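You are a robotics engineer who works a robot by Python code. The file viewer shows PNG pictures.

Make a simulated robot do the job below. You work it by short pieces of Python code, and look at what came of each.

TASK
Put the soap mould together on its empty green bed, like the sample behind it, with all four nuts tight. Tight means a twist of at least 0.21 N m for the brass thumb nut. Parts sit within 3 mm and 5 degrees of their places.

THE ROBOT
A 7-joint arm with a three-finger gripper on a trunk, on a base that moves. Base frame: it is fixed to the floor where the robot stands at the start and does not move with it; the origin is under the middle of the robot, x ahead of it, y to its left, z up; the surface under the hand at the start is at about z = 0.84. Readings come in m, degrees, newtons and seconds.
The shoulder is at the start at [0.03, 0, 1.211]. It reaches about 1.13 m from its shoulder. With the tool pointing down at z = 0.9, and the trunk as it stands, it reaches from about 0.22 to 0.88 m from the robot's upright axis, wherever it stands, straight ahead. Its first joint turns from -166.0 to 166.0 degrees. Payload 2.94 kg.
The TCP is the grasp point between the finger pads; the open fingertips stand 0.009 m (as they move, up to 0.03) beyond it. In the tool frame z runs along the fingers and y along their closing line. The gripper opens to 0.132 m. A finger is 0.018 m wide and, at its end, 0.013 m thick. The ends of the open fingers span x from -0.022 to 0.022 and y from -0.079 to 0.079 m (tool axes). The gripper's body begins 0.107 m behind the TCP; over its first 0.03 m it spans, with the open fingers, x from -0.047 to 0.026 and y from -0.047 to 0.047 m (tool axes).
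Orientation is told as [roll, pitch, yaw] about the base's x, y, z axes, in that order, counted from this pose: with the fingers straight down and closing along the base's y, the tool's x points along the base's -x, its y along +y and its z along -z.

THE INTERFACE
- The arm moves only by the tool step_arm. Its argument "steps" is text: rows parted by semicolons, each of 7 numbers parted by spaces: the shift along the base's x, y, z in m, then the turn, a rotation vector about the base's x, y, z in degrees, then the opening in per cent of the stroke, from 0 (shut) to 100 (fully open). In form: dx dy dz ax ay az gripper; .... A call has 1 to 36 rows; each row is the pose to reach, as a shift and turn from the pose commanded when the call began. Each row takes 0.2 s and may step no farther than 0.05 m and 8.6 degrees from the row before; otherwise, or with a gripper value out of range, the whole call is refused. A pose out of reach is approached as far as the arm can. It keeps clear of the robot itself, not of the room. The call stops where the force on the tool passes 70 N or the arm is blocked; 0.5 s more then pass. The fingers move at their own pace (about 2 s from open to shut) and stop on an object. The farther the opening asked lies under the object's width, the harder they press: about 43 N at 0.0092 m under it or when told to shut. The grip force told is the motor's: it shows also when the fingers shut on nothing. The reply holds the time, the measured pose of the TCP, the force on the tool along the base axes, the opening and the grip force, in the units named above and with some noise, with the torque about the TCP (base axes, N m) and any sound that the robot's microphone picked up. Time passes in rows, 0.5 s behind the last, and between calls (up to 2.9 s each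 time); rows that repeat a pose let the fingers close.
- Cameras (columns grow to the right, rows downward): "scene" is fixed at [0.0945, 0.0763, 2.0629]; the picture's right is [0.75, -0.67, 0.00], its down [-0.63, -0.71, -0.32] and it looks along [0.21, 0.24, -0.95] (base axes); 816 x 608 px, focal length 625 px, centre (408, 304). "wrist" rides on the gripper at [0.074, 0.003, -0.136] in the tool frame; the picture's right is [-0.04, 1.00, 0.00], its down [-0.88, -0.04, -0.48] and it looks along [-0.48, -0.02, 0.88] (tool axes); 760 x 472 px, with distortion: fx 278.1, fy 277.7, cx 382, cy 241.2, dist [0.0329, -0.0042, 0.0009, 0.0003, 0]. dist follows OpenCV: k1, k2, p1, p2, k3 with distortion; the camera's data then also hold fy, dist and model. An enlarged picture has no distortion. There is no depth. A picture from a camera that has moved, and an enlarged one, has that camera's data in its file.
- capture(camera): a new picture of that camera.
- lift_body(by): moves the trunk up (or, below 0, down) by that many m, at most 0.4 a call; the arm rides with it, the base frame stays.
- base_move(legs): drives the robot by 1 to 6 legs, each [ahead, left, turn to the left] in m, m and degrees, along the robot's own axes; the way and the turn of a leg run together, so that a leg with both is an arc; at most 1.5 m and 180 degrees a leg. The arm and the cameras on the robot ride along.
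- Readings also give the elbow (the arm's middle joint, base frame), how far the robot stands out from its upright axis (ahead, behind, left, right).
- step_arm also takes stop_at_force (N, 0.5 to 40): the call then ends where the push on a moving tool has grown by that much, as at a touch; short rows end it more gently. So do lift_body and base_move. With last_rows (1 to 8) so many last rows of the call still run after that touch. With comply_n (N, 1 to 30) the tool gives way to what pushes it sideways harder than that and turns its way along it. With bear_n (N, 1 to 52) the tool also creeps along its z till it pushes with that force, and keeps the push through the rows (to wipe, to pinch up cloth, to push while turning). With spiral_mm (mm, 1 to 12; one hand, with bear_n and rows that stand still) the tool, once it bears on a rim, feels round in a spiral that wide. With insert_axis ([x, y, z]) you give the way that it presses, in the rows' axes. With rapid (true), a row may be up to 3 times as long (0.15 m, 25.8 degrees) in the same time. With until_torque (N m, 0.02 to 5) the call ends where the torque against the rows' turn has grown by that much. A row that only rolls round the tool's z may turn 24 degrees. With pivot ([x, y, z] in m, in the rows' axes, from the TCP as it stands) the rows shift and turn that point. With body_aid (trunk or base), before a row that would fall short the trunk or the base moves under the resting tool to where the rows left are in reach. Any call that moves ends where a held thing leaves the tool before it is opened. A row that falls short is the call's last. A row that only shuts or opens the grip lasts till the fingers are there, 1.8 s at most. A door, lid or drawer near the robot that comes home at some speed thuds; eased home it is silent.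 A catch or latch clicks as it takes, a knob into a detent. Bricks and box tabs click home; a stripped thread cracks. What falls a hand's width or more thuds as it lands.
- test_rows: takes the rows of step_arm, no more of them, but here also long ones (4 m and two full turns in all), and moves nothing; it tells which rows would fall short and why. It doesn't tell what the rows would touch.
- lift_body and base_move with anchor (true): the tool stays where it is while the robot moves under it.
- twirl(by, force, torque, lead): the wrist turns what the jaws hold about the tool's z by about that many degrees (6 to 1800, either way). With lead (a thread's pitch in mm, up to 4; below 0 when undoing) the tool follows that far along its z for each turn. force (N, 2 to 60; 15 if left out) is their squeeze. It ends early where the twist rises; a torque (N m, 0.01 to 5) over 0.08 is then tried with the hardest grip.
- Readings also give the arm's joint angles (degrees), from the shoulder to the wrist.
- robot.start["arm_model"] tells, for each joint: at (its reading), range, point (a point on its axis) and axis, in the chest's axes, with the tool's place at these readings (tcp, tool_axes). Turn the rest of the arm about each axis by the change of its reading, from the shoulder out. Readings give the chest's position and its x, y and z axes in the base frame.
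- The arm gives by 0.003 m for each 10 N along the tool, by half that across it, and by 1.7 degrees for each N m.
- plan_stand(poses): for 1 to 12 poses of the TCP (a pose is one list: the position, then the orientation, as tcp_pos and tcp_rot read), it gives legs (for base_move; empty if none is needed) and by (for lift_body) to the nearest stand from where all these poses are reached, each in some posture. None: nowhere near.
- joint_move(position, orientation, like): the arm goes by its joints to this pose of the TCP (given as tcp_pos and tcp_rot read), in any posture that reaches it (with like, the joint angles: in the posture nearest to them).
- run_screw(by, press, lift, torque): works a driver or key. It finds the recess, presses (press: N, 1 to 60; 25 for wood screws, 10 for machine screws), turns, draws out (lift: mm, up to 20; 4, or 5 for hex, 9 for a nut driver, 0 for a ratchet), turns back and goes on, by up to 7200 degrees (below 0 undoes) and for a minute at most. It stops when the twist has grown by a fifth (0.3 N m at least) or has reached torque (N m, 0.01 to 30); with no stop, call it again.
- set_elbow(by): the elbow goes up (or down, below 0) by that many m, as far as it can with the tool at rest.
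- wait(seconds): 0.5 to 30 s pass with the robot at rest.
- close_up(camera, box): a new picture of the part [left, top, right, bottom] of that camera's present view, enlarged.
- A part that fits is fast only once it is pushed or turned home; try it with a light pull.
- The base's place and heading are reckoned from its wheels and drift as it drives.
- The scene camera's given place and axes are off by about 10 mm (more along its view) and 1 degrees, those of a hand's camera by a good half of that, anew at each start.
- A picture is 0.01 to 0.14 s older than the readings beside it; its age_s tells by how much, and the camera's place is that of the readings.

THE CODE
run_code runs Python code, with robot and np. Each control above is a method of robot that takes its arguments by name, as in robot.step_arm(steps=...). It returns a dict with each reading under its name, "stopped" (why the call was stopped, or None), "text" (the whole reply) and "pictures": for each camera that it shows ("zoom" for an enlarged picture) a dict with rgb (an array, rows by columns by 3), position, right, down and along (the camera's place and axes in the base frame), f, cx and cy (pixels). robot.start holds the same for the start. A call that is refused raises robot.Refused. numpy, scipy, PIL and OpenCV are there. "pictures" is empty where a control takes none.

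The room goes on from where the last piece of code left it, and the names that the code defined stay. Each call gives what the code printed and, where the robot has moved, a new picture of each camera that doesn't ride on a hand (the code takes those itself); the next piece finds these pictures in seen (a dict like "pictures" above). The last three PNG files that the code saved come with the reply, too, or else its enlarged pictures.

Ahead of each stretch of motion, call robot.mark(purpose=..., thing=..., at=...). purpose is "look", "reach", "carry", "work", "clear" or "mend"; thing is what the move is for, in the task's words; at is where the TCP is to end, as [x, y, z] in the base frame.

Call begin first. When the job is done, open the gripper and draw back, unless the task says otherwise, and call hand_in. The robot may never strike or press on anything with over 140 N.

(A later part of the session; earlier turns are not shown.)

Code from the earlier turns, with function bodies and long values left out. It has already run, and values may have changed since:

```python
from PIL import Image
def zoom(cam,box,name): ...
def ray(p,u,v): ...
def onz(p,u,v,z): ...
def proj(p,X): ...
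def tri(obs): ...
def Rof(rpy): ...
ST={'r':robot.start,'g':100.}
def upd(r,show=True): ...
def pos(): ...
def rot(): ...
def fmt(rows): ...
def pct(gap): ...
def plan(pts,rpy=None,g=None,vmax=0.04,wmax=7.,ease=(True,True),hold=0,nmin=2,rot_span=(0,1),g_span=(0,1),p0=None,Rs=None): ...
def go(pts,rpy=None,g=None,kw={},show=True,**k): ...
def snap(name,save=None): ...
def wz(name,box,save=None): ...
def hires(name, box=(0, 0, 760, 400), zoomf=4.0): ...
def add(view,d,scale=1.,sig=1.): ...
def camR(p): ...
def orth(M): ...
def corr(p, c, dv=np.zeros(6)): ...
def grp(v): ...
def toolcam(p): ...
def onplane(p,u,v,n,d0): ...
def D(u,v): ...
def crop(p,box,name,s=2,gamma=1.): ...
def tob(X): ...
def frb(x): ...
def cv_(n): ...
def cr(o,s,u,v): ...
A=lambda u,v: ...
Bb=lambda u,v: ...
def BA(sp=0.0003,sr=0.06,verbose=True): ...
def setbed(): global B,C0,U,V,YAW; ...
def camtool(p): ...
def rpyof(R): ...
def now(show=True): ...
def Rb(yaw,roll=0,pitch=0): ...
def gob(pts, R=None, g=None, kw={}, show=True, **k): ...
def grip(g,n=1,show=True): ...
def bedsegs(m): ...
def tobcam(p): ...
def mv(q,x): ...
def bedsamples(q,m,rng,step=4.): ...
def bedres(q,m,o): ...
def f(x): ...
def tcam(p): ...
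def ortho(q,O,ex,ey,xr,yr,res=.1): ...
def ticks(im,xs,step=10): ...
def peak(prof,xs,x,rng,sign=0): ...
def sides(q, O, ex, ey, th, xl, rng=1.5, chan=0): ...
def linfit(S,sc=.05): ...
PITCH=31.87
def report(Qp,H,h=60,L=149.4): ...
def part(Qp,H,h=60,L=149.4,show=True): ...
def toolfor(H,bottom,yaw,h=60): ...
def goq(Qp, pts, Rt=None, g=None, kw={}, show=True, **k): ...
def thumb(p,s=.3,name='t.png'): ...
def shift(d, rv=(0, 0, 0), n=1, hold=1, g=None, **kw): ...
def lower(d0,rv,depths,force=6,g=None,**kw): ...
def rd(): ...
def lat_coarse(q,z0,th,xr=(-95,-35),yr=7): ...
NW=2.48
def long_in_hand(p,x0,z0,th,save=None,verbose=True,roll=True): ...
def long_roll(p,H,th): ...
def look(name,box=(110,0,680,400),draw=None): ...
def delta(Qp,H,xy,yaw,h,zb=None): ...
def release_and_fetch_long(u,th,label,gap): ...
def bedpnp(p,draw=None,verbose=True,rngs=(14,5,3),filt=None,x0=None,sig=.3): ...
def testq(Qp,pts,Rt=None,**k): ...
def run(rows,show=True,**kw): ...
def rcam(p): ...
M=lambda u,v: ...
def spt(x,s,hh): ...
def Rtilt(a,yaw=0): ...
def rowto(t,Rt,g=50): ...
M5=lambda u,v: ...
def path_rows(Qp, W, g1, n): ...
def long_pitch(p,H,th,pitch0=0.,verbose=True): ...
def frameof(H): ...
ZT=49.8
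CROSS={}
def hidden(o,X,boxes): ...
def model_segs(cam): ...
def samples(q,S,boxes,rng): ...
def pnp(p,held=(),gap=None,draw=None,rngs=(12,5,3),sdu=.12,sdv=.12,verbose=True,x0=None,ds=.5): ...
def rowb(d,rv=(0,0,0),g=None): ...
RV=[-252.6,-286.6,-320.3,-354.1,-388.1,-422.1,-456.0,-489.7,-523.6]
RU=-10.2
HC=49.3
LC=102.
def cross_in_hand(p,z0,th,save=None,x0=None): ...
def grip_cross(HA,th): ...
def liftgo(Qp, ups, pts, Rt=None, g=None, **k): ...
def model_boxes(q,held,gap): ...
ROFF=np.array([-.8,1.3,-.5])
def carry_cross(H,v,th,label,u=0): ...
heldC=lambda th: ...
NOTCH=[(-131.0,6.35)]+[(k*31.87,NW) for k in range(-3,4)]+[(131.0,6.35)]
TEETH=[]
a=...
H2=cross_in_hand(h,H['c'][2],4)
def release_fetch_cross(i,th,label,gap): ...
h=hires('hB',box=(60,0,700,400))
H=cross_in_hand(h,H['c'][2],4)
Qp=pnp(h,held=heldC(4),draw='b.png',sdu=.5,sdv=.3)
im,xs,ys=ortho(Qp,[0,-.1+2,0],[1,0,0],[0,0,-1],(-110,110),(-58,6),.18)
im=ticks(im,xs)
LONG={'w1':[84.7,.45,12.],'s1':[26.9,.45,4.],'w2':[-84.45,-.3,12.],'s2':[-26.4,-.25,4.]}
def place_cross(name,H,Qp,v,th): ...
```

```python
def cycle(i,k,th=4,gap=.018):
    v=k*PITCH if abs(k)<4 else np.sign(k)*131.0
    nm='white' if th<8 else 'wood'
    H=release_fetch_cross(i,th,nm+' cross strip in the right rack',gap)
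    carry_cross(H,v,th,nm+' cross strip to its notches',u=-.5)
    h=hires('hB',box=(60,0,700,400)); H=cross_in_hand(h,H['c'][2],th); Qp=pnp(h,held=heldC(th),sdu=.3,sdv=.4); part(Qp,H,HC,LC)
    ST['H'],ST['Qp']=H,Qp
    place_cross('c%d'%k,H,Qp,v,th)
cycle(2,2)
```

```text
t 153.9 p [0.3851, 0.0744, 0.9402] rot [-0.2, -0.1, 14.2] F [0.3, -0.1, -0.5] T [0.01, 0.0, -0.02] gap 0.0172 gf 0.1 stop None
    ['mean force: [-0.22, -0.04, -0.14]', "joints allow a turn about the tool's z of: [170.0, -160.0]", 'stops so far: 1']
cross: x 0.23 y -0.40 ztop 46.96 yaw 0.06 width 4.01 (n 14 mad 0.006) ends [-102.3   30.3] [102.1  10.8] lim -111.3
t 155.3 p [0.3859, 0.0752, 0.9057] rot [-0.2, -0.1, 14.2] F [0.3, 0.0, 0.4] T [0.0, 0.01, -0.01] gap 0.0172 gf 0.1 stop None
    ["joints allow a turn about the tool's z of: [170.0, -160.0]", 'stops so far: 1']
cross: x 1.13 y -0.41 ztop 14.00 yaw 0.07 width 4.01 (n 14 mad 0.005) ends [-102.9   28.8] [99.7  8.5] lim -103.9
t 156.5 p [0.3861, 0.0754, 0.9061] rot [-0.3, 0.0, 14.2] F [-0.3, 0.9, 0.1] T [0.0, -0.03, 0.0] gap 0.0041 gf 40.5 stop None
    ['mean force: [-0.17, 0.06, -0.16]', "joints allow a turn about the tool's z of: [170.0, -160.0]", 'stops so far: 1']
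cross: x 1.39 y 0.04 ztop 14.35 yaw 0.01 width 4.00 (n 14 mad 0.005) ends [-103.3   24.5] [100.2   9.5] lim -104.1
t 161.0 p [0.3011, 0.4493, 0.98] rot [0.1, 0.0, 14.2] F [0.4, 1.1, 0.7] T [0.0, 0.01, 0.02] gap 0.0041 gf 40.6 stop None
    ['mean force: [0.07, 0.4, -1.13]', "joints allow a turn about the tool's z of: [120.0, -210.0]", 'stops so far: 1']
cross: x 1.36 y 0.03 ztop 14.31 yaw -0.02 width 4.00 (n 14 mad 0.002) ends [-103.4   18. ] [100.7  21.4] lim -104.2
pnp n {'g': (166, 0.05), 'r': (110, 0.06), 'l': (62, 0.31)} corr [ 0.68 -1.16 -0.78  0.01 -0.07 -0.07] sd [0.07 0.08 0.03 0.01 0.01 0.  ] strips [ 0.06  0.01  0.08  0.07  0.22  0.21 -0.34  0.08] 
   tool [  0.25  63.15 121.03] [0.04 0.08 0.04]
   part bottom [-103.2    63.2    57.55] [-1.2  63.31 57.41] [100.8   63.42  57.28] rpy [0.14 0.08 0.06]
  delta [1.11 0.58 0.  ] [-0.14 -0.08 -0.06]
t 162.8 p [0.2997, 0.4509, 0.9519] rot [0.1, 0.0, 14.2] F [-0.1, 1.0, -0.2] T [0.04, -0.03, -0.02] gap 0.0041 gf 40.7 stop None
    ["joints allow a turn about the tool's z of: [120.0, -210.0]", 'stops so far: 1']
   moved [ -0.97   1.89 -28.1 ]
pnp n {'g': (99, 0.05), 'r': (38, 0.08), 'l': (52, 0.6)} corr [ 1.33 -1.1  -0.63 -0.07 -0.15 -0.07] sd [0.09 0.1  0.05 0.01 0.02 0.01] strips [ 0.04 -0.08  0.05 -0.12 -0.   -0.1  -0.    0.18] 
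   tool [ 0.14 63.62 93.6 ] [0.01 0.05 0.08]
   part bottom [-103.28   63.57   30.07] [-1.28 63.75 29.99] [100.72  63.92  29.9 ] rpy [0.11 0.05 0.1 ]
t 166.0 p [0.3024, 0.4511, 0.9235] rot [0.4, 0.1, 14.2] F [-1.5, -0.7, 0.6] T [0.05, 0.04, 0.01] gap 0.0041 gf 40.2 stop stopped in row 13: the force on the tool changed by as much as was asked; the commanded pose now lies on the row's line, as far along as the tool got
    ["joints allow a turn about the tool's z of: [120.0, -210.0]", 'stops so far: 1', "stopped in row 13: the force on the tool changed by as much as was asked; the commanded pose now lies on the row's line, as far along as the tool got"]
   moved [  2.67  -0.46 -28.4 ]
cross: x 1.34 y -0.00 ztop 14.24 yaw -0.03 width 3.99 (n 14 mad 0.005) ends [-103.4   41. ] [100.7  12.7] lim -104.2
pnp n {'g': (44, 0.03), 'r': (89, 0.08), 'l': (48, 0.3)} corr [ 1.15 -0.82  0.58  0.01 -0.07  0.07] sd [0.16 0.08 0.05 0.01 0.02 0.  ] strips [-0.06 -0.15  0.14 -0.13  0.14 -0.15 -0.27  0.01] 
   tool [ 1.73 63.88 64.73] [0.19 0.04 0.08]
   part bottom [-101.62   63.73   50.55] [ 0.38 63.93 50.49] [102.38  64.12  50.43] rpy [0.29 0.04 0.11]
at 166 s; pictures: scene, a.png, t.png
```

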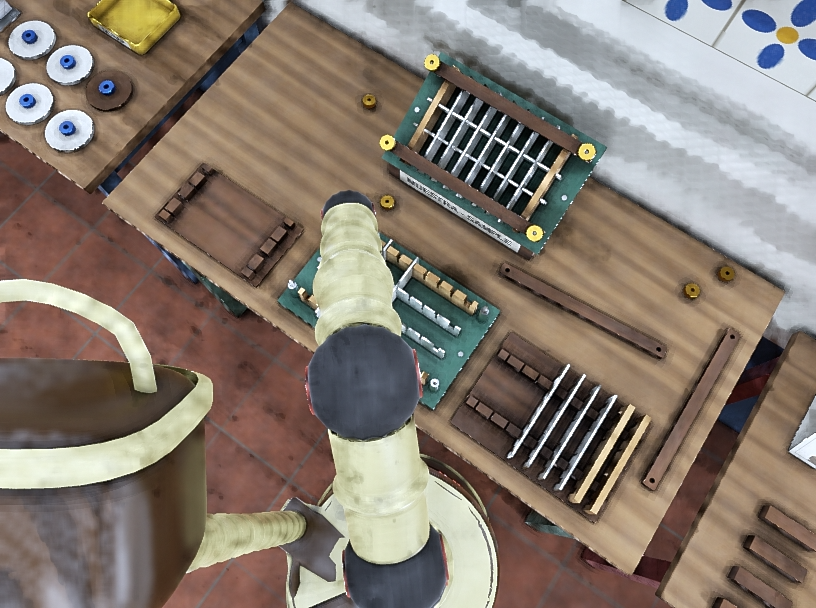

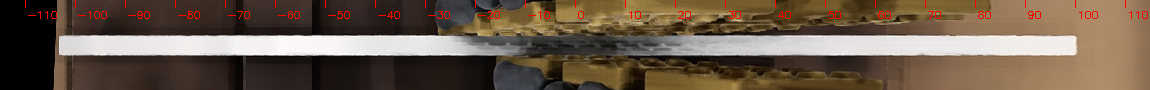

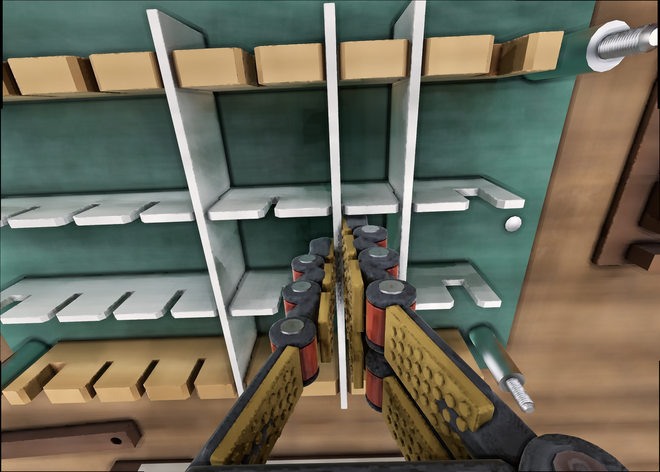

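```python
def place_cross(name,H,Qp,v,th):
    held=heldC(th)
    d,rv,zb=delta(Qp,H,[0,v],0,HC); print('  delta',np.round(d,2),np.round(rv,2))
    assert np.abs(d[:2]).max()<5 and np.abs(rv).max()<1.2
    dz=zb-30.5; rv=np.where(np.abs(rv)>.3,rv*.5,0)
    r=lower([d[0]*.7-.2,d[1]*.85],rv,[2,6]+list(np.linspace(10.5,dz-2,4))+[dz],force=8,show=False); print('  ',r['stopped'])
    h=hires('hC',box=(100,0,660,400)); Qp=pnp(h,held=held,sdu=.3,sdv=.3,verbose=False); o,F=part(Qp,H,HC,LC)
    d,rv,zb=delta(Qp,H,[0,v],0,HC)
    assert np.abs(d[:2]).max()<3.5
    d=np.where(np.abs(d)>.4,d*.7,0)
    r=lower(d,[0,0,0],[1.5,4,7,10.5,15,19.5,zb-7,zb-4,zb-1.5,zb+1,zb+3,zb+5,zb+6.5],force=10,show=False); print('  ',r['wrist_force'],r['ft_torque'],str(r['stopped'])[:20])
    h=hires('hD',box=(100,0,660,400)); H2=cross_in_hand(h,H['c'][2],th); Qp=pnp(h,held=held,sdu=.3,sdv=.3); o,F=part(Qp,H2,0,LC); thumb(h,.3)
    ST['Qp']=Qp
    assert max(x[2] for x in o)<51.3 and abs(o[1][1]-v)<1.3, 'not seated'
    CROSS[name]=[v,float(th)]
cycle(3,1)
```

```text
t 170.7 p [0.3897, 0.0433, 0.9435] rot [-0.1, -0.4, 14.3] F [-0.4, -0.6, 0.1] T [-0.02, 0.0, 0.03] gap 0.0182 gf 0.1 stop None
    ['mean force: [0.38, -0.24, -0.3]', "joints allow a turn about the tool's z of: [180.0, -160.0]", 'stops so far: 1']
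cross: x -0.83 y -1.55 ztop 50.59 yaw 0.02 width 4.05 (n 14 mad 0.007) ends [-101.2   35.9] [102.8  11. ] lim -112.0
t 172.2 p [0.3915, 0.0396, 0.9029] rot [0.3, 0.1, 14.1] F [-0.2, 0.3, -0.2] T [0.02, -0.01, -0.03] gap 0.0182 gf 0.0 stop None
    ["joints allow a turn about the tool's z of: [180.0, -160.0]", 'stops so far: 1']
cross: x -1.37 y 1.15 ztop 11.31 yaw 0.01 width 3.99 (n 14 mad 0.004) ends [-101.    29.3] [105.4   8.2] lim -103.8
t 173.4 p [0.3914, 0.0401, 0.9031] rot [0.3, 0.1, 14.0] F [-0.4, 0.9, 0.4] T [0.06, 0.02, -0.03] gap 0.004 gf 39.3 stop None
    ['mean force: [-0.21, 0.53, -0.03]', "joints allow a turn about the tool's z of: [180.0, -160.0]", 'stops so far: 1']
cross: x -1.33 y -0.07 ztop 11.40 yaw -0.00 width 3.99 (n 14 mad 0.009) ends [-100.6   29.9] [103.2   7.1] lim -103.5
t 177.9 p [0.3072, 0.4193, 0.9753] rot [-0.4, 0.0, 14.1] F [-0.3, 0.7, -0.3] T [0.02, 0.01, -0.02] gap 0.004 gf 40.3 stop None
    ['mean force: [0.22, 0.71, -0.59]', "joints allow a turn about the tool's z of: [130.0, -210.0]", 'stops so far: 1']
cross: x -1.38 y 0.02 ztop 11.39 yaw -0.02 width 3.99 (n 14 mad 0.004) ends [-100.6   20.8] [103.4  20. ] lim -103.5
pnp n {'g': (172, 0.05), 'r': (108, 0.07), 'l': (63, 0.21)} corr [ 0.81 -0.2  -0.85 -0.07 -0.01 -0.12] sd [0.06 0.08 0.02 0.01 0.01 0.  ] strips [ 0.13 -0.52  0.21 -0.5   0.26  0.39 -0.16  0.37] 
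   tool [ -1.44  31.93 117.79] [-0.44 -0.01  0.03]
   part bottom [-102.05   31.49   57.09] [-0.05 31.58 57.1 ] [101.95  31.67  57.11] rpy [-0.34 -0.01  0.05]
  delta [ 0.06 -0.07  0.  ] [ 0.34  0.01 -0.05]
   moved [ -0.36   0.61 -27.2 ]
   None
   part bottom [-101.3    31.65   29.61] [ 0.7  31.76 29.63] [102.7   31.87  29.65] rpy [-0.35 -0.01  0.06]
   moved [  0.29  -0.07 -27.5 ]
   [-0.8, -0.4, 0.2] [-0.04, 0.06, -0.01] stopped in row 13: t
cross: x -1.37 y 0.02 ztop 11.40 yaw -0.03 width 3.99 (n 14 mad 0.003) ends [-100.6   40.1] [103.4  11.8] lim -103.5
pnp n {'g': (56, 0.04), 'r': (66, 0.07), 'l': (58, 0.2)} corr [-0.03  0.41  0.72 -0.02 -0.1   0.01] sd [0.06 0.08 0.02 0.01 0.01 0.01] strips [ 0.14 -0.    0.37 -0.16 -0.   -0.09 -0.12 -0.11] 
   tool [-0.78 32.13 61.96] [-0.51  0.07  0.02]
   part bottom [-101.42   31.96   50.69] [ 0.58 32.05 50.56] [102.58  32.14  50.43] rpy [-0.41  0.07  0.05]
at 183 s; pictures: scene, a.png, t.png
```

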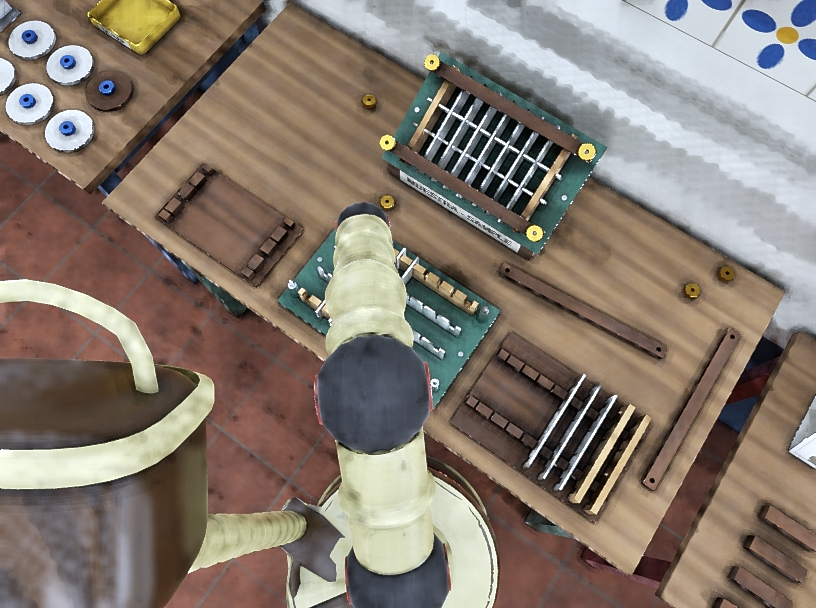

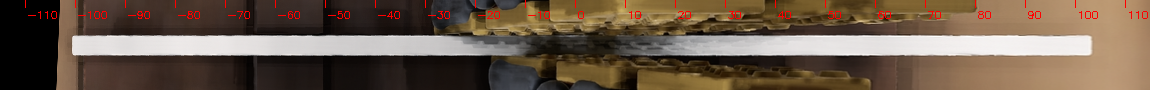

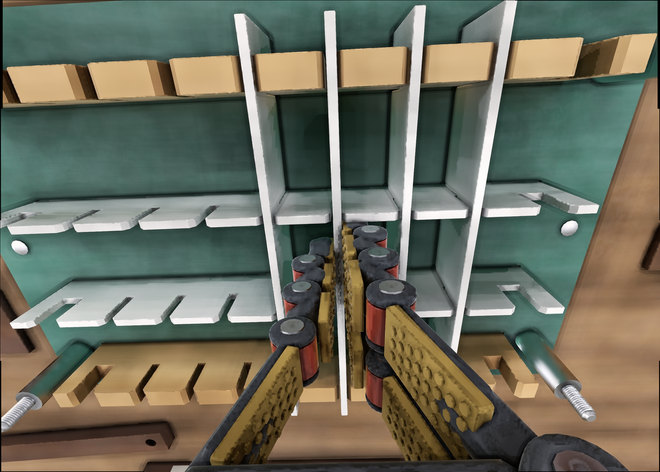

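```python
LONG={'w1':[84.75,.1,12.],'s1':[27.1,.1,4.],'w2':[-84.4,0,12.],'s2':[-26.6,0,4.]}
cycle(4,-1)
cycle(5,-2)
```

```text
t 188.1 p [0.3993, 0.0083, 0.9418] rot [0.0, 0.2, 14.1] F [0.0, -0.5, -0.5] T [0.01, 0.04, 0.01] gap 0.0183 gf 0.1 stop None
    ['mean force: [0.07, -0.09, -0.49]', "joints allow a turn about the tool's z of: [180.0, -150.0]", 'stops so far: 1']
cross: x -0.70 y -1.57 ztop 48.85 yaw 0.00 width 4.00 (n 14 mad 0.009) ends [-101.3   36.4] [102.7  11.1] lim -111.7
t 189.3 p [0.4025, 0.0076, 0.9061] rot [-0.1, -0.5, 14.3] F [-0.5, 0.1, -0.1] T [0.01, 0.03, -0.03] gap 0.0183 gf 0.1 stop None
    ["joints allow a turn about the tool's z of: [180.0, -150.0]", 'stops so far: 1']
cross: x 1.31 y -0.01 ztop 13.87 yaw 0.03 width 4.02 (n 14 mad 0.006) ends [-103.1   20.5] [99.7  8.8] lim -103.9
t 190.5 p [0.4027, 0.0074, 0.9057] rot [-0.1, -0.4, 14.3] F [-0.2, 0.0, -0.4] T [0.0, 0.05, 0.0] gap 0.0043 gf 38.6 stop None
    ['mean force: [-0.01, 0.41, -0.21]', "joints allow a turn about the tool's z of: [180.0, -150.0]", 'stops so far: 1']
cross: x 1.12 y -0.05 ztop 13.87 yaw -0.02 width 4.03 (n 14 mad 0.007) ends None [100.9   9.4] lim -104.1
t 194.8 p [0.3261, 0.3557, 0.9805] rot [-0.1, 0.1, 13.7] F [-0.2, -0.2, -1.4] T [0.01, -0.02, 0.03] gap 0.0043 gf 41.2 stop None
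    ['mean force: [0.41, 0.03, -0.53]', "joints allow a turn about the tool's z of: [130.0, -200.0]", 'stops so far: 1']
cross: x 1.05 y 0.01 ztop 13.87 yaw -0.02 width 4.03 (n 14 mad 0.003) ends None [101.  23.] lim -104.1
pnp n {'g': (137, 0.05), 'r': (108, 0.08), 'l': (91, 0.16)} corr [ 0.5  -1.2   1.2  -0.06 -0.03  0.03] sd [0.06 0.07 0.02 0.01 0.01 0.  ] strips [ 0.12 -0.34  0.   -0.4   0.23 -0.38  0.06 -0.35] 
   tool [  1.97 -33.79 121.77] [-0.08  0.11 -0.47]
   part bottom [-101.19  -32.97   58.78] [  0.81 -33.77  58.59] [102.81 -34.57  58.4 ] rpy [ 0.02  0.11 -0.45]
  delta [-0.93  1.93  0.  ] [-0.02 -0.11  0.45]
   moved [ -3.    5.7 -29.5]
   None
   part bottom [-105.31  -29.76   30.  ] [ -3.31 -29.69  29.71] [ 98.69 -29.62  29.42] rpy [-0.02  0.16  0.04]
   moved [  3.08  -2.52 -29.5 ]
   [-0.6, 0.1, -0.1] [0.05, 0.04, 0.03] stopped in row 13: t
cross: x 0.82 y 0.01 ztop 13.87 yaw -0.02 width 4.01 (n 14 mad 0.006) ends None [101.2  15.8] lim -104.1
pnp n {'g': (44, 0.05), 'r': (84, 0.1), 'l': (34, 0.37)} corr [ 0.52 -0.07  0.8  -0.14 -0.08  0.06] sd [0.16 0.08 0.03 0.01 0.01 0.  ] strips [-0.2   0.19  0.    0.34  0.18  0.08 -0.01  0.39] 
   tool [  1.43 -30.94  63.36] [-0.24 -0.35 -0.05]
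   part bottom [-101.31  -30.93   48.85] [  0.69 -30.99  49.48] [102.69 -31.05  50.11] rpy [-0.14 -0.35 -0.03]
t 205.5 p [0.41, -0.022, 0.9421] rot [-0.2, -0.1, 14.0] F [-0.2, -0.4, 1.1] T [0.04, 0.01, -0.02] gap 0.0165 gf 0.1 stop None
    ['mean force: [0.03, 0.02, -0.06]', "joints allow a turn about the tool's z of: [190.0, -150.0]", 'stops so far: 1']
cross: x 1.82 y -2.69 ztop 47.81 yaw -0.04 width 4.29 (n 14 mad 0.035) ends [-104.1   27.6] [101.5  11.6] lim -111.8
t 206.6 p [0.4073, -0.0259, 0.9048] rot [-0.1, 0.0, 14.0] F [-0.1, -0.7, -0.5] T [0.02, 0.0, 0.01] gap 0.0165 gf 0.0 stop None
    ["joints allow a turn about the tool's z of: [190.0, -150.0]", 'stops so far: 1']
cross: x -2.43 y 0.46 ztop 13.40 yaw -0.13 width 4.00 (n 14 mad 0.005) ends [-99.5  31.3] [104.    8.8] lim -103.9
t 207.8 p [0.4069, -0.0257, 0.9046] rot [-0.2, 0.0, 14.0] F [0.0, 0.3, -0.2] T [-0.02, 0.0, -0.02] gap 0.0036 gf 40.2 stop None
    ['mean force: [-0.31, -0.21, -0.05]', "joints allow a turn about the tool's z of: [190.0, -150.0]", 'stops so far: 1']
cross: x -2.73 y -0.05 ztop 13.00 yaw -0.03 width 4.00 (n 14 mad 0.006) ends [-99.3  32.5] [105.2   9.3] lim -104.0
t 209.7 p [0.408, -0.0235, 0.9798] rot [0.0, 0.1, 14.1] F [0.7, -0.6, -0.7] T [0.0, 0.08, -0.01] gap 0.0003 gf 35.2 stop stopped in row 8: the held thing left the tool; the commanded pose is now the measured one
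    ["joints allow a turn about the tool's z of: [190.0, -150.0]", 'stops so far: 1', 'stopped in row 8: the held thing left the tool; the commanded pose is now the measured one']
Traceback (most recent call last):
  File "code76", line 6, in cycle
    carry_cross(H,v,th,nm+' cross strip to its notches',u=-.5)
    ~~~~~~~~~~~^^^^^^^^^^^^^^^^^^^^^^^^^^^^^^^^^^^^^^^^^^^^^^^
  File "code70", line 25, in carry_cross
    liftgo(rd(),[6,16,30,46,62],pts,Rt,vmax=.035,ease=(True,True),hold=2)
    ~~~~~~^^^^^^^^^^^^^^^^^^^^^^^^^^^^^^^^^^^^^^^^^^^^^^^^^^^^^^^^^^^^^^^
  File "code70", line 8, in liftgo
    return run(rows)
  File "code44", line 5, in run
    if 'out of reach' in r['text'] or (r['stopped'] and not kw): raise RuntimeError('move fell short or was stopped')
                                                                 ^^^^^^^^^^^^^^^^^^^^^^^^^^^^^^^^^^^^^^^^^^^^^^^^^^^^
RuntimeError: move fell short or was stopped
at 210 s; pictures: scene, t.png, a.png
```

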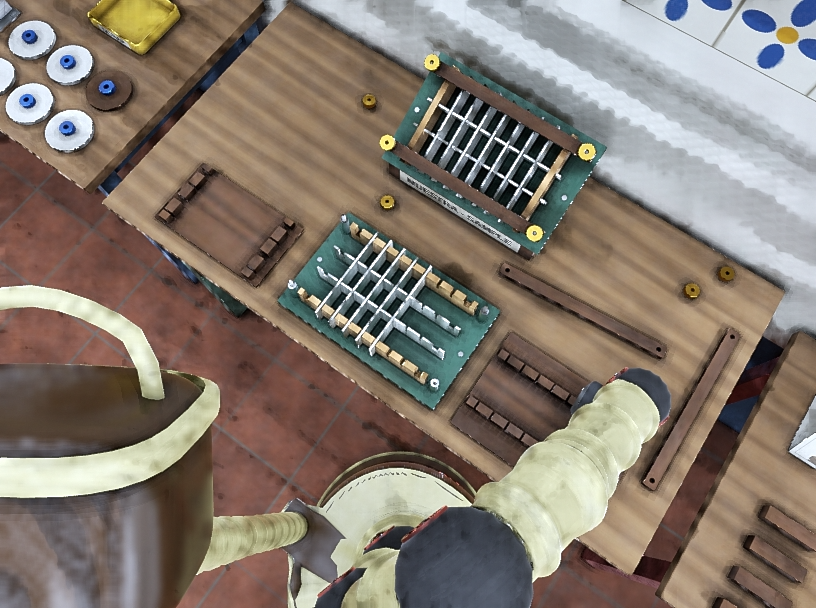

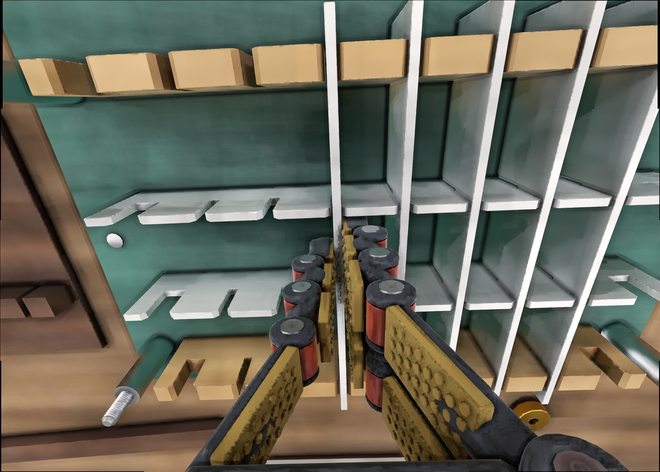

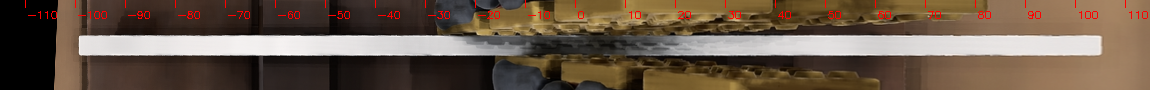

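```python
print(ST['r']['text']); print(rd()['t'])
hm=hires('hm',box=(190,0,570,400)); crop(hm,(0,0,3000,3000),'b.png',.7)
```

```text
t: 209.7
tcp_pos: [0.408, -0.0235, 0.9798]
tcp_rot: [0.0, 0.1, 14.1]
wrist_force: [0.7, -0.6, -0.7]
ft_torque: [0.0, 0.08, -0.01]
finger_gap: 0.0003
grasp_force: 35.2
joint angles: [19.6, -13.1, 32.0, 117.4, -0.1, 43.6, -18.6]
elbow: [0.0921, 0.0023, 1.5193]
joints allow a turn about the tool's z of: [190.0, -150.0]
trunk travel left (down, up): [-0.168, 0.372]
robot x, y, heading: [0.0016, -0.002, 15.0]
stands out: [0.452, 0.281, 0.307, 0.27]
chest position: [0.0034, 0.0008, 1.1022]
chest axes: [[0.966, 0.2585, -0.0034], [-0.2585, 0.966, 0.0004], [0.0034, 0.0005, 1.0]]
stops so far: 1
stopped in row 8: the held thing left the tool; the commanded pose is now the measured one
[ -12.2019 -420.5285  120.8932]
at 210 s; pictures: b.png
```

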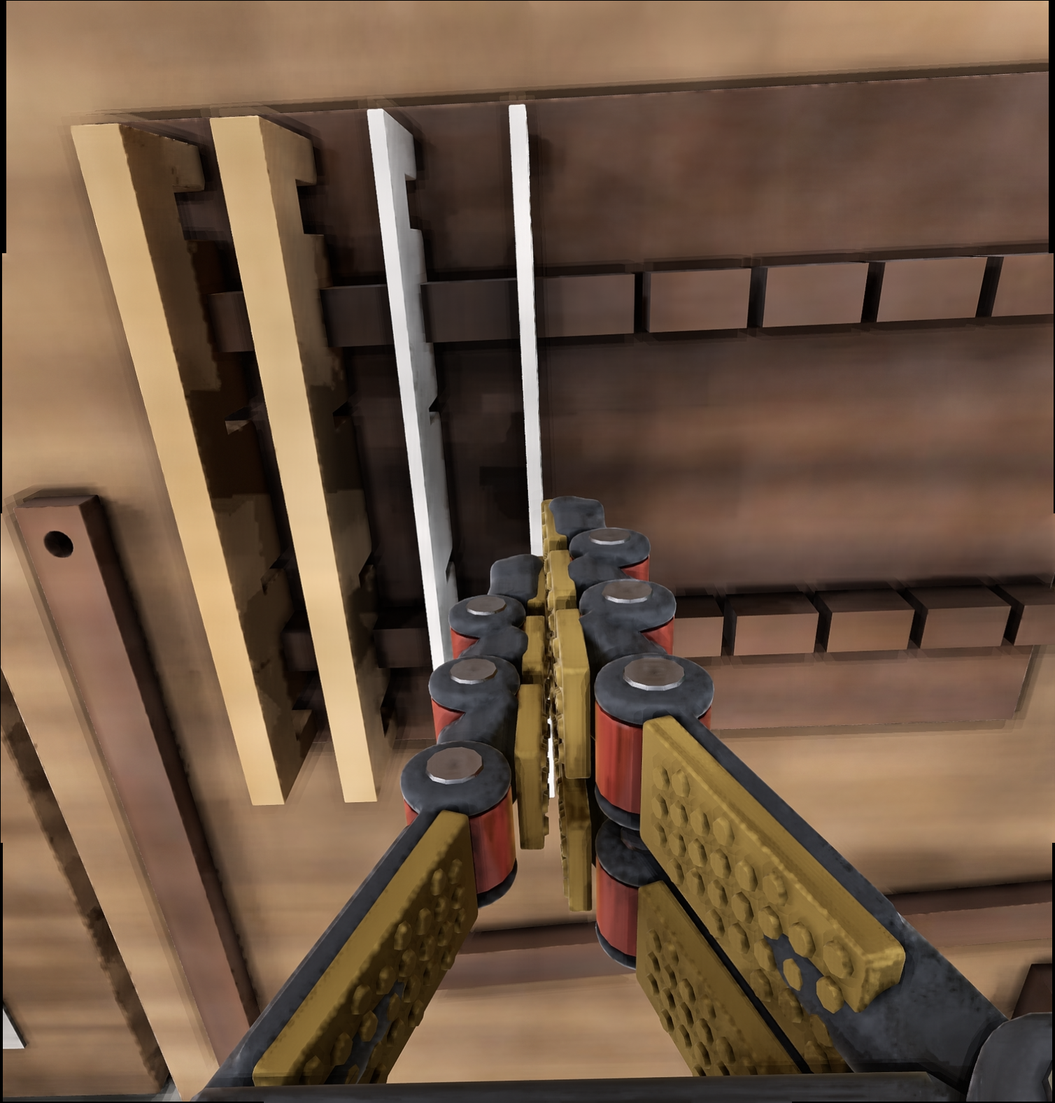

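```python
robot.mark(purpose='mend',thing='white cross strip that stayed in the right rack',at=list(frb([RU/1e3,RV[5]/1e3,.047])))
ST['g']=pct(.018)
goq(rd(),[[RU-1,RV[5]+.3,82]],Rof([0,0,0.0]),vmax=.012,hold=2)
h=hires('hA',box=(285,0,475,400)); HA=cross_in_hand(h,rd()['t'][2]-34,4,'a.png')
H=grip_cross(HA,4)
r=run([rowb([0,0,z]) for z in(2,5,9,13,17,21,25,29)],stop_at_force=10)
h=hires('hA3',box=(285,0,475,400)); H=cross_in_hand(h,H['c'][2],4,'a.png')
```

```text
t 211.4 p [0.407, -0.0244, 0.9407] rot [-0.2, -0.4, 14.0] F [0.1, -0.4, 0.0] T [-0.03, -0.01, 0.02] gap 0.0181 gf 0.0 stop None
    ['mean force: [-0.05, -0.26, 0.19]', "joints allow a turn about the tool's z of: [190.0, -150.0]", 'stops so far: 1']
cross: x -2.30 y -0.97 ztop 49.26 yaw -0.30 width 4.10 (n 14 mad 0.008) ends [-99.5  37.3] [102.9  11.4] lim -111.4
t 212.6 p [0.4106, -0.024, 0.9046] rot [0.3, 0.2, 14.0] F [0.4, -0.1, -0.9] T [0.01, 0.02, 0.0] gap 0.0181 gf 0.1 stop None
    ["joints allow a turn about the tool's z of: [190.0, -150.0]", 'stops so far: 1']
cross: x 0.62 y 0.12 ztop 11.84 yaw -0.30 width 3.99 (n 14 mad 0.007) ends [-102.9   31.9] [102.7   9.8] lim -103.9
t 213.7 p [0.4102, -0.0242, 0.9046] rot [0.2, 0.1, 14.5] F [-0.8, 0.5, -0.3] T [-0.02, -0.01, -0.02] gap 0.0042 gf 40.7 stop None
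    ['mean force: [0.17, -0.13, 0.16]', "joints allow a turn about the tool's z of: [190.0, -150.0]", 'stops so far: 1']
cross: x 0.32 y -0.01 ztop 11.74 yaw 0.04 width 3.99 (n 14 mad 0.005) ends [-102.3   34. ] [101.8   9.5] lim -103.6
t 215.7 p [0.4108, -0.0255, 0.9359] rot [0.1, 0.1, 14.5] F [-0.5, 0.2, -0.4] T [-0.01, -0.02, -0.03] gap 0.0042 gf 40.9 stop None
    ["joints allow a turn about the tool's z of: [190.0, -150.0]", 'stops so far: 1']
cross: x 0.33 y -0.00 ztop 11.76 yaw -0.01 width 3.99 (n 14 mad 0.008) ends [-102.3   26.5] [101.7  12.2] lim -103.6
at 216 s; pictures: scene, a.png
```

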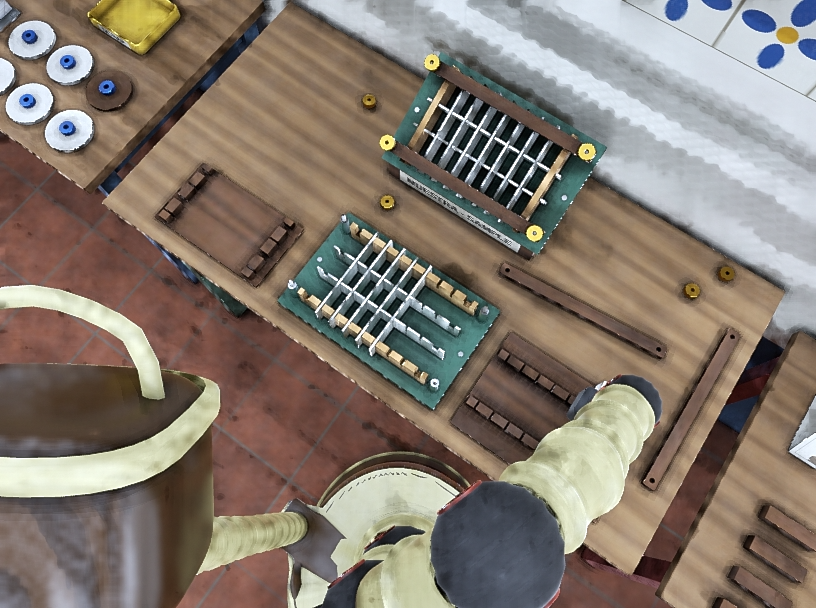

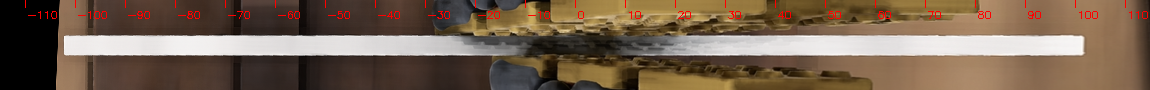

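```python
def carry_cross2(H,v,th,label,u=0):
    t,Rt=toolfor(H,[u,v,57],0,HC); t=t+ROFF; p=rd()['t']; top=146
    robot.mark(purpose='carry',thing=label,at=list(frb([u/1e3,v/1e3,.062])))
    pts=[[p[0],p[1],108],[p[0],p[1]+6,128],[p[0]+2,min(p[1]+60,-215),top],[t[0],max(-135,t[1]-25) if t[1]>-110 else t[1]-8,top],[t[0],t[1],t[2]+8],t]
    goq(rd(),pts,Rt,vmax=.03,hold=2,rot_span=(.1,.9))
def finish_cross(H,k,th):
    v=k*PITCH if abs(k)<4 else np.sign(k)*131.0
    carry_cross2(H,v,th,('white' if th<8 else 'wood')+' cross strip to its notches',u=-.5)
    h=hires('hB',box=(60,0,700,400)); H=cross_in_hand(h,H['c'][2],th); Qp=pnp(h,held=heldC(th),sdu=.3,sdv=.4); part(Qp,H,HC,LC)
    ST['H'],ST['Qp']=H,Qp
    place_cross('c%d'%k,H,Qp,v,th)
def draw_out(H,th,k):
    v=k*PITCH if abs(k)<4 else np.sign(k)*131.0
    robot.mark(purpose='carry',thing=('white' if th<8 else 'wood')+' cross strip to its notches',at=list(frb([0,v/1e3,.062])))
    r=run([rowb([0,0,z]) for z in(3,7.5,12,16.5,21,25.5)],stop_at_force=10); assert r['stopped'] is None
    h=hires('hA3',box=(285,0,475,400)); H2=cross_in_hand(h,H['c'][2],th,'a.png'); assert abs(H2['c'][2]-H['c'][2])<1
    return H2
finish_cross(H,-2,4)
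```

```text
t 220.5 p [0.3299, 0.3282, 0.9751] rot [-0.5, 0.2, 14.0] F [-0.1, 0.1, 0.2] T [-0.01, 0.05, -0.02] gap 0.0042 gf 40.2 stop None
    ['mean force: [-0.02, -0.15, -0.71]', "joints allow a turn about the tool's z of: [140.0, -200.0]", 'stops so far: 1']
cross: x 0.28 y 0.02 ztop 11.74 yaw -0.02 width 3.99 (n 14 mad 0.005) ends [-102.3   24.5] [101.7  19.1] lim -103.6
pnp n {'g': (130, 0.05), 'r': (104, 0.13), 'l': (63, 0.21)} corr [ 0.56 -0.55  0.38 -0.13 -0.11 -0.02] sd [0.08 0.09 0.04 0.01 0.02 0.  ] strips [-0.36  0.37 -0.17  0.41 -0.08 -0.   -0.19  0.49] 
   tool [ -0.71 -60.79 116.5 ] [-0.59  0.17 -0.13]
   part bottom [-103.17  -61.11   55.77] [ -1.17 -61.31  55.47] [100.82 -61.51  55.16] rpy [-0.49  0.17 -0.11]
  delta [ 0.99 -2.95  0.  ] [ 0.49 -0.17  0.11]
   moved [  0.36  -4.32 -27.1 ]
   None
   part bottom [-102.84  -65.29   29.03] [ -0.85 -65.5   28.86] [101.15 -65.7   28.69] rpy [ 0.17  0.09 -0.12]
   moved [  0.27   3.13 -27.5 ]
   [0.1, 0.5, 2.8] [-0.04, 0.25, 0.0] stopped in row 13: t
cross: x 0.29 y 0.02 ztop 11.75 yaw -0.04 width 3.99 (n 14 mad 0.004) ends [-102.3   38.8] [101.7  16.4] lim -103.6
pnp n {'g': (46, 0.03), 'r': (76, 0.09), 'l': (44, 0.28)} corr [ 0.65 -0.2   0.81 -0.14 -0.01  0.04] sd [0.16 0.08 0.04 0.01 0.02 0.01] strips [-0.14 -0.22 -0.01 -0.03  0.15 -0.15 -0.03 -0.23] 
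   tool [  0.7  -63.56  62.36] [ 0.08  0.11 -0.12]
   part bottom [-101.61  -63.37   50.81] [  0.39 -63.52  50.61] [102.39 -63.67  50.41] rpy [ 0.18  0.11 -0.08]
at 225 s; pictures: scene, t.png
```

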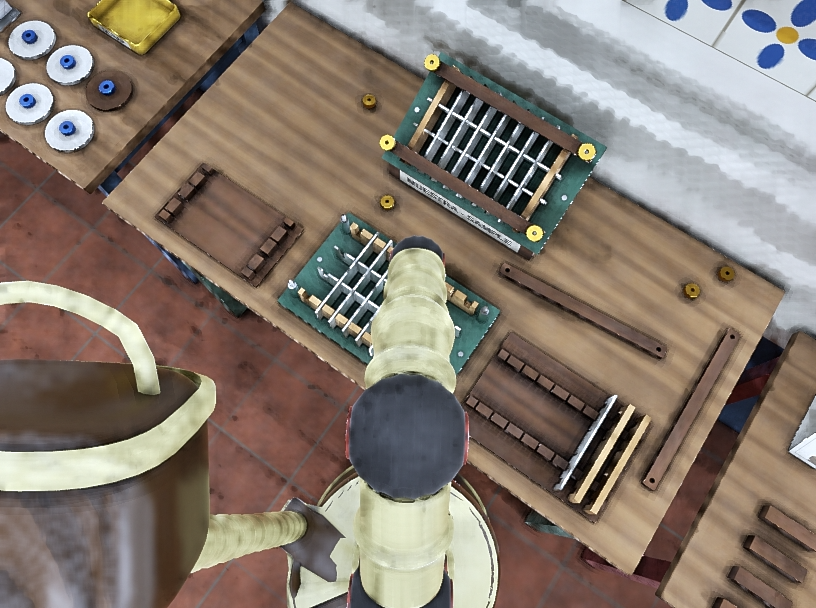

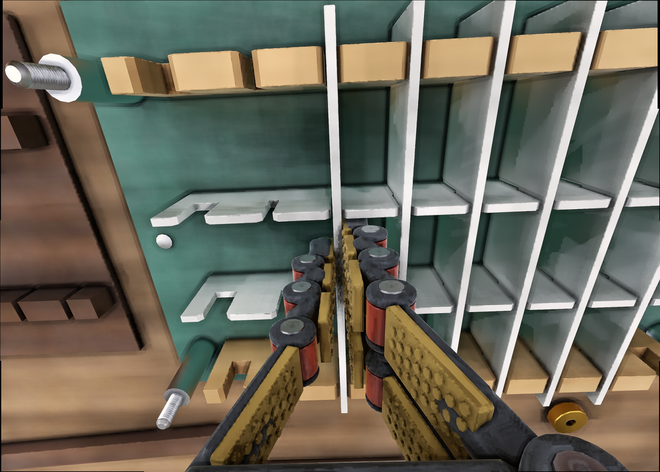

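```python
H=release_fetch_cross(6,4,'white cross strip in the right rack',.016)
H=draw_out(H,4,-3)
finish_cross(H,-3,4)
```

```text
t 231.0 p [0.4188, -0.0547, 0.9419] rot [0.1, -0.3, 13.8] F [0.0, -0.3, 0.0] T [-0.01, 0.0, -0.01] gap 0.0166 gf 0.1 stop None
    ['mean force: [-0.03, -0.12, -0.05]', "joints allow a turn about the tool's z of: [190.0, -150.0]", 'stops so far: 1']
cross: x 2.28 y -2.59 ztop 48.71 yaw -0.26 width 4.28 (n 14 mad 0.019) ends [-104.3   28.3] [100.   10.8] lim -111.8
t 232.1 p [0.4166, -0.0587, 0.9061] rot [-0.1, 0.1, 14.4] F [0.7, 0.4, -0.7] T [0.03, -0.04, 0.0] gap 0.0166 gf 0.0 stop None
    ["joints allow a turn about the tool's z of: [190.0, -140.0]", 'stops so far: 1']
cross: x -0.34 y 0.47 ztop 14.20 yaw 0.24 width 4.01 (n 14 mad 0.007) ends [-101.4   28.2] [101.    9.6] lim -103.9
t 233.3 p [0.4162, -0.0582, 0.9071] rot [-0.1, 0.2, 14.4] F [0.1, 0.5, -0.4] T [-0.03, 0.01, -0.01] gap 0.0042 gf 37.1 stop None
    ['mean force: [0.16, 0.19, -0.14]', "joints allow a turn about the tool's z of: [190.0, -140.0]", 'stops so far: 1']
cross: x -0.78 y -0.05 ztop 13.83 yaw -0.00 width 4.00 (n 14 mad 0.003) ends [-101.3   29.6] [103.2   9.4] lim -104.1
t 234.9 p [0.4167, -0.0577, 0.9324] rot [-0.1, 0.1, 14.4] F [0.2, 0.1, -0.1] T [-0.01, 0.0, -0.01] gap 0.0 gf 14.1 stop None
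    ["joints allow a turn about the tool's z of: [190.0, -140.0]", 'stops so far: 1']
cross: x -3.99 y 0.51 ztop 25.53 yaw 0.06 width 3.69 (n 9 mad 0.084) ends [-96.1  36.4] [93.1  0.4] lim -104.0
Traceback (most recent call last):
  File "code82", line 3, in <module>
    H=draw_out(H,4,-3)
  File "code81", line 17, in draw_out
    h=hires('hA3',box=(285,0,475,400)); H2=cross_in_hand(h,H['c'][2],th,'a.png'); assert abs(H2['c'][2]-H['c'][2])<1
                                                                                         ^^^^^^^^^^^^^^^^^^^^^^^^^^^
AssertionError
at 235 s; pictures: scene, a.png
```

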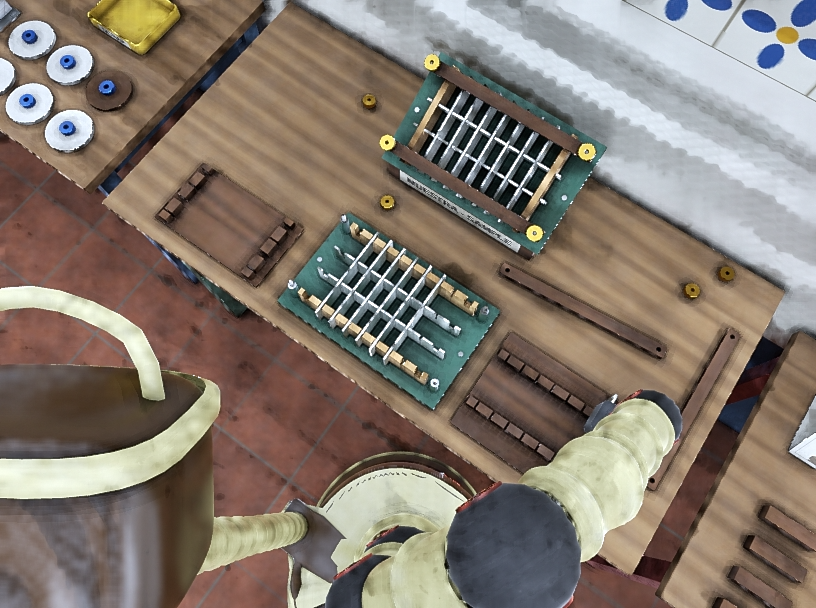

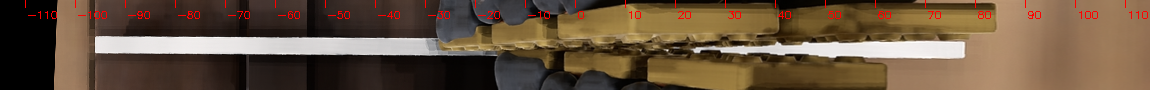

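```python
print(ST['r']['text'][-200:])
robot.mark(purpose='mend',thing='white cross strip that stayed in the right rack',at=list(frb([RU/1e3,RV[6]/1e3,.046])))
run([[0,0,0,0,0,0,pct(.016)]])
h=hires('hA',box=(285,0,475,400)); HA=cross_in_hand(h,39,4,'a.png'); o,F=part(rd(),HA,h=0,L=LC); c=o[1]
assert abs(HA['c'][1])<2.5 and abs(c[2]-34)<3
goq(rd(),[[c[0]-.5,c[1],c[2]+11.5]],None,vmax=.011,hold=1)
h=hires('hA',box=(285,0,475,400)); HA=cross_in_hand(h,12,4,'a.png'); assert abs(HA['c'][1])<1.8
run([[0,0,0,0,0,0,0]]*2)
h=hires('hA2',box=(285,0,475,400)); H=cross_in_hand(h,HA['c'][2],4,'a.png')
H=draw_out(H,4,-3)
```

```text
.0016, -0.0021, 15.0]
stands out: [0.453, 0.281, 0.307, 0.27]
chest position: [0.003, -0.0, 1.1036]
chest axes: [[0.966, 0.2584, -0.0026], [-0.2584, 0.966, 0.0], [0.0025, 0.0006, 1.0]]
stops so far: 1
t 235.9 p [0.4168, -0.0581, 0.9326] rot [-0.1, 0.2, 14.4] F [-0.4, 1.0, 0.4] T [-0.01, 0.0, -0.03] gap 0.016 gf 0.1 stop None
    ['mean force: [-0.15, 0.0, 0.01]', "joints allow a turn about the tool's z of: [190.0, -140.0]", 'stops so far: 1']
cross: x -1.77 y 0.41 ztop 39.69 yaw 0.40 width 4.00 (n 14 mad 0.007) ends [-100.1   35. ] [103.1  12.2] lim -109.4
   part bottom [-112.45 -455.74   34.36] [ -10.45 -455.88   34.  ] [  91.55 -456.02   33.65] rpy [-0.    0.2  -0.08]
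t 237.0 p [0.4165, -0.0581, 0.9041] rot [-0.1, 0.2, 14.5] F [-0.3, 0.0, -0.8] T [0.01, -0.01, 0.02] gap 0.016 gf 0.1 stop None
    ["joints allow a turn about the tool's z of: [190.0, -140.0]", 'stops so far: 1']
cross: x -2.30 y -0.29 ztop 11.04 yaw 0.40 width 3.98 (n 14 mad 0.006) ends [-99.9  30.1] [105.5   9.6] lim -103.7
t 238.4 p [0.4172, -0.0578, 0.9054] rot [-0.1, 0.2, 14.5] F [0.3, -0.8, -0.3] T [0.01, 0.03, -0.01] gap 0.004 gf 40.6 stop None
    ['mean force: [-0.04, 0.04, 0.01]', "joints allow a turn about the tool's z of: [190.0, -140.0]", 'stops so far: 1']
cross: x -1.20 y 0.02 ztop 11.56 yaw 0.02 width 3.99 (n 14 mad 0.007) ends [-100.7   29.9] [102.6   9.4] lim -103.5
t 240.0 p [0.4167, -0.0573, 0.9284] rot [-0.1, 0.1, 14.5] F [0.0, -0.4, 0.3] T [-0.01, 0.01, 0.01] gap 0.004 gf 40.2 stop None
    ["joints allow a turn about the tool's z of: [190.0, -140.0]", 'stops so far: 1']
cross: x -1.20 y 0.02 ztop 11.56 yaw 0.00 width 3.98 (n 14 mad 0.007) ends [-100.8   25.5] [103.2  12.4] lim -103.6
at 240 s; pictures: scene, a.png
```

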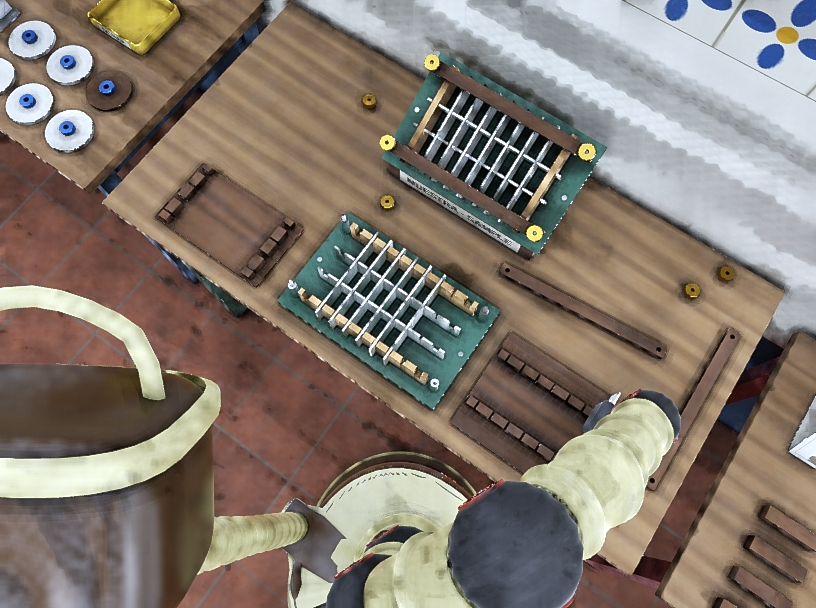

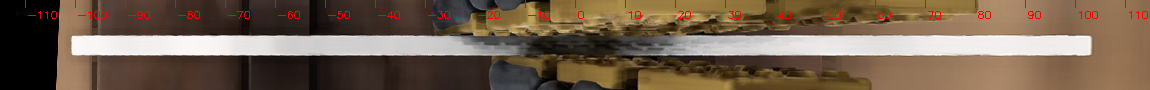

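```python
finish_cross(H,-3,4)
```

```text
t 244.7 p [0.3384, 0.2937, 0.9781] rot [0.0, 0.2, 13.9] F [0.6, -0.1, 0.0] T [0.04, -0.01, -0.04] gap 0.004 gf 40.5 stop None
    ['mean force: [0.06, 0.19, -0.36]', "joints allow a turn about the tool's z of: [140.0, -200.0]", 'stops so far: 1']
cross: x -1.24 y 0.03 ztop 11.60 yaw -0.02 width 3.99 (n 14 mad 0.002) ends [-100.8   25.8] [103.2  21.1] lim -103.6
pnp n {'g': (109, 0.04), 'r': (103, 0.08), 'l': (96, 0.21)} corr [ 1.86  0.35  0.49 -0.15 -0.11  0.06] sd [0.11 0.09 0.06 0.01 0.02 0.  ] strips [-0.26 -0.25 -0.19 -0.22 -0.09 -0.03 -0.21 -0.08] 
   tool [ -0.74 -96.73 119.91] [-0.23  0.15 -0.28]
   part bottom [-101.66  -96.38   59.27] [  0.34 -96.86  59.01] [102.34 -97.33  58.75] rpy [-0.13  0.15 -0.26]
  delta [-0.5  1.1 -0. ] [ 0.13 -0.15  0.26]
   moved [ -0.05   2.69 -30.5 ]
   None
   part bottom [-102.21  -94.56   28.89] [ -0.22 -95.06  28.5 ] [101.78 -95.56  28.12] rpy [-0.12  0.22 -0.28]
   moved [  0.65  -0.27 -27.4 ]
   [-0.6, 0.1, 0.4] [0.0, 0.03, 0.0] stopped in row 13: t
cross: x -1.25 y 0.02 ztop 11.52 yaw -0.04 width 3.98 (n 14 mad 0.005) ends [-100.8   39.2] [103.3  12.3] lim -103.6
pnp n {'g': (46, 0.03), 'r': (57, 0.07), 'l': (35, 0.15)} corr [ 1.    0.12  0.37 -0.03 -0.   -0.13] sd [0.17 0.09 0.06 0.02 0.02 0.01] strips [-0.2  -0.   -0.06 -0.3   0.22  0.1   0.    0.15] 
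   tool [ -0.72 -95.07  62.18] [-0.19  0.32 -0.34]
   part bottom [-101.53  -94.57   51.22] [  0.47 -95.1   50.65] [102.47 -95.64  50.09] rpy [-0.09  0.32 -0.3 ]
at 250 s; pictures: scene, t.png
```

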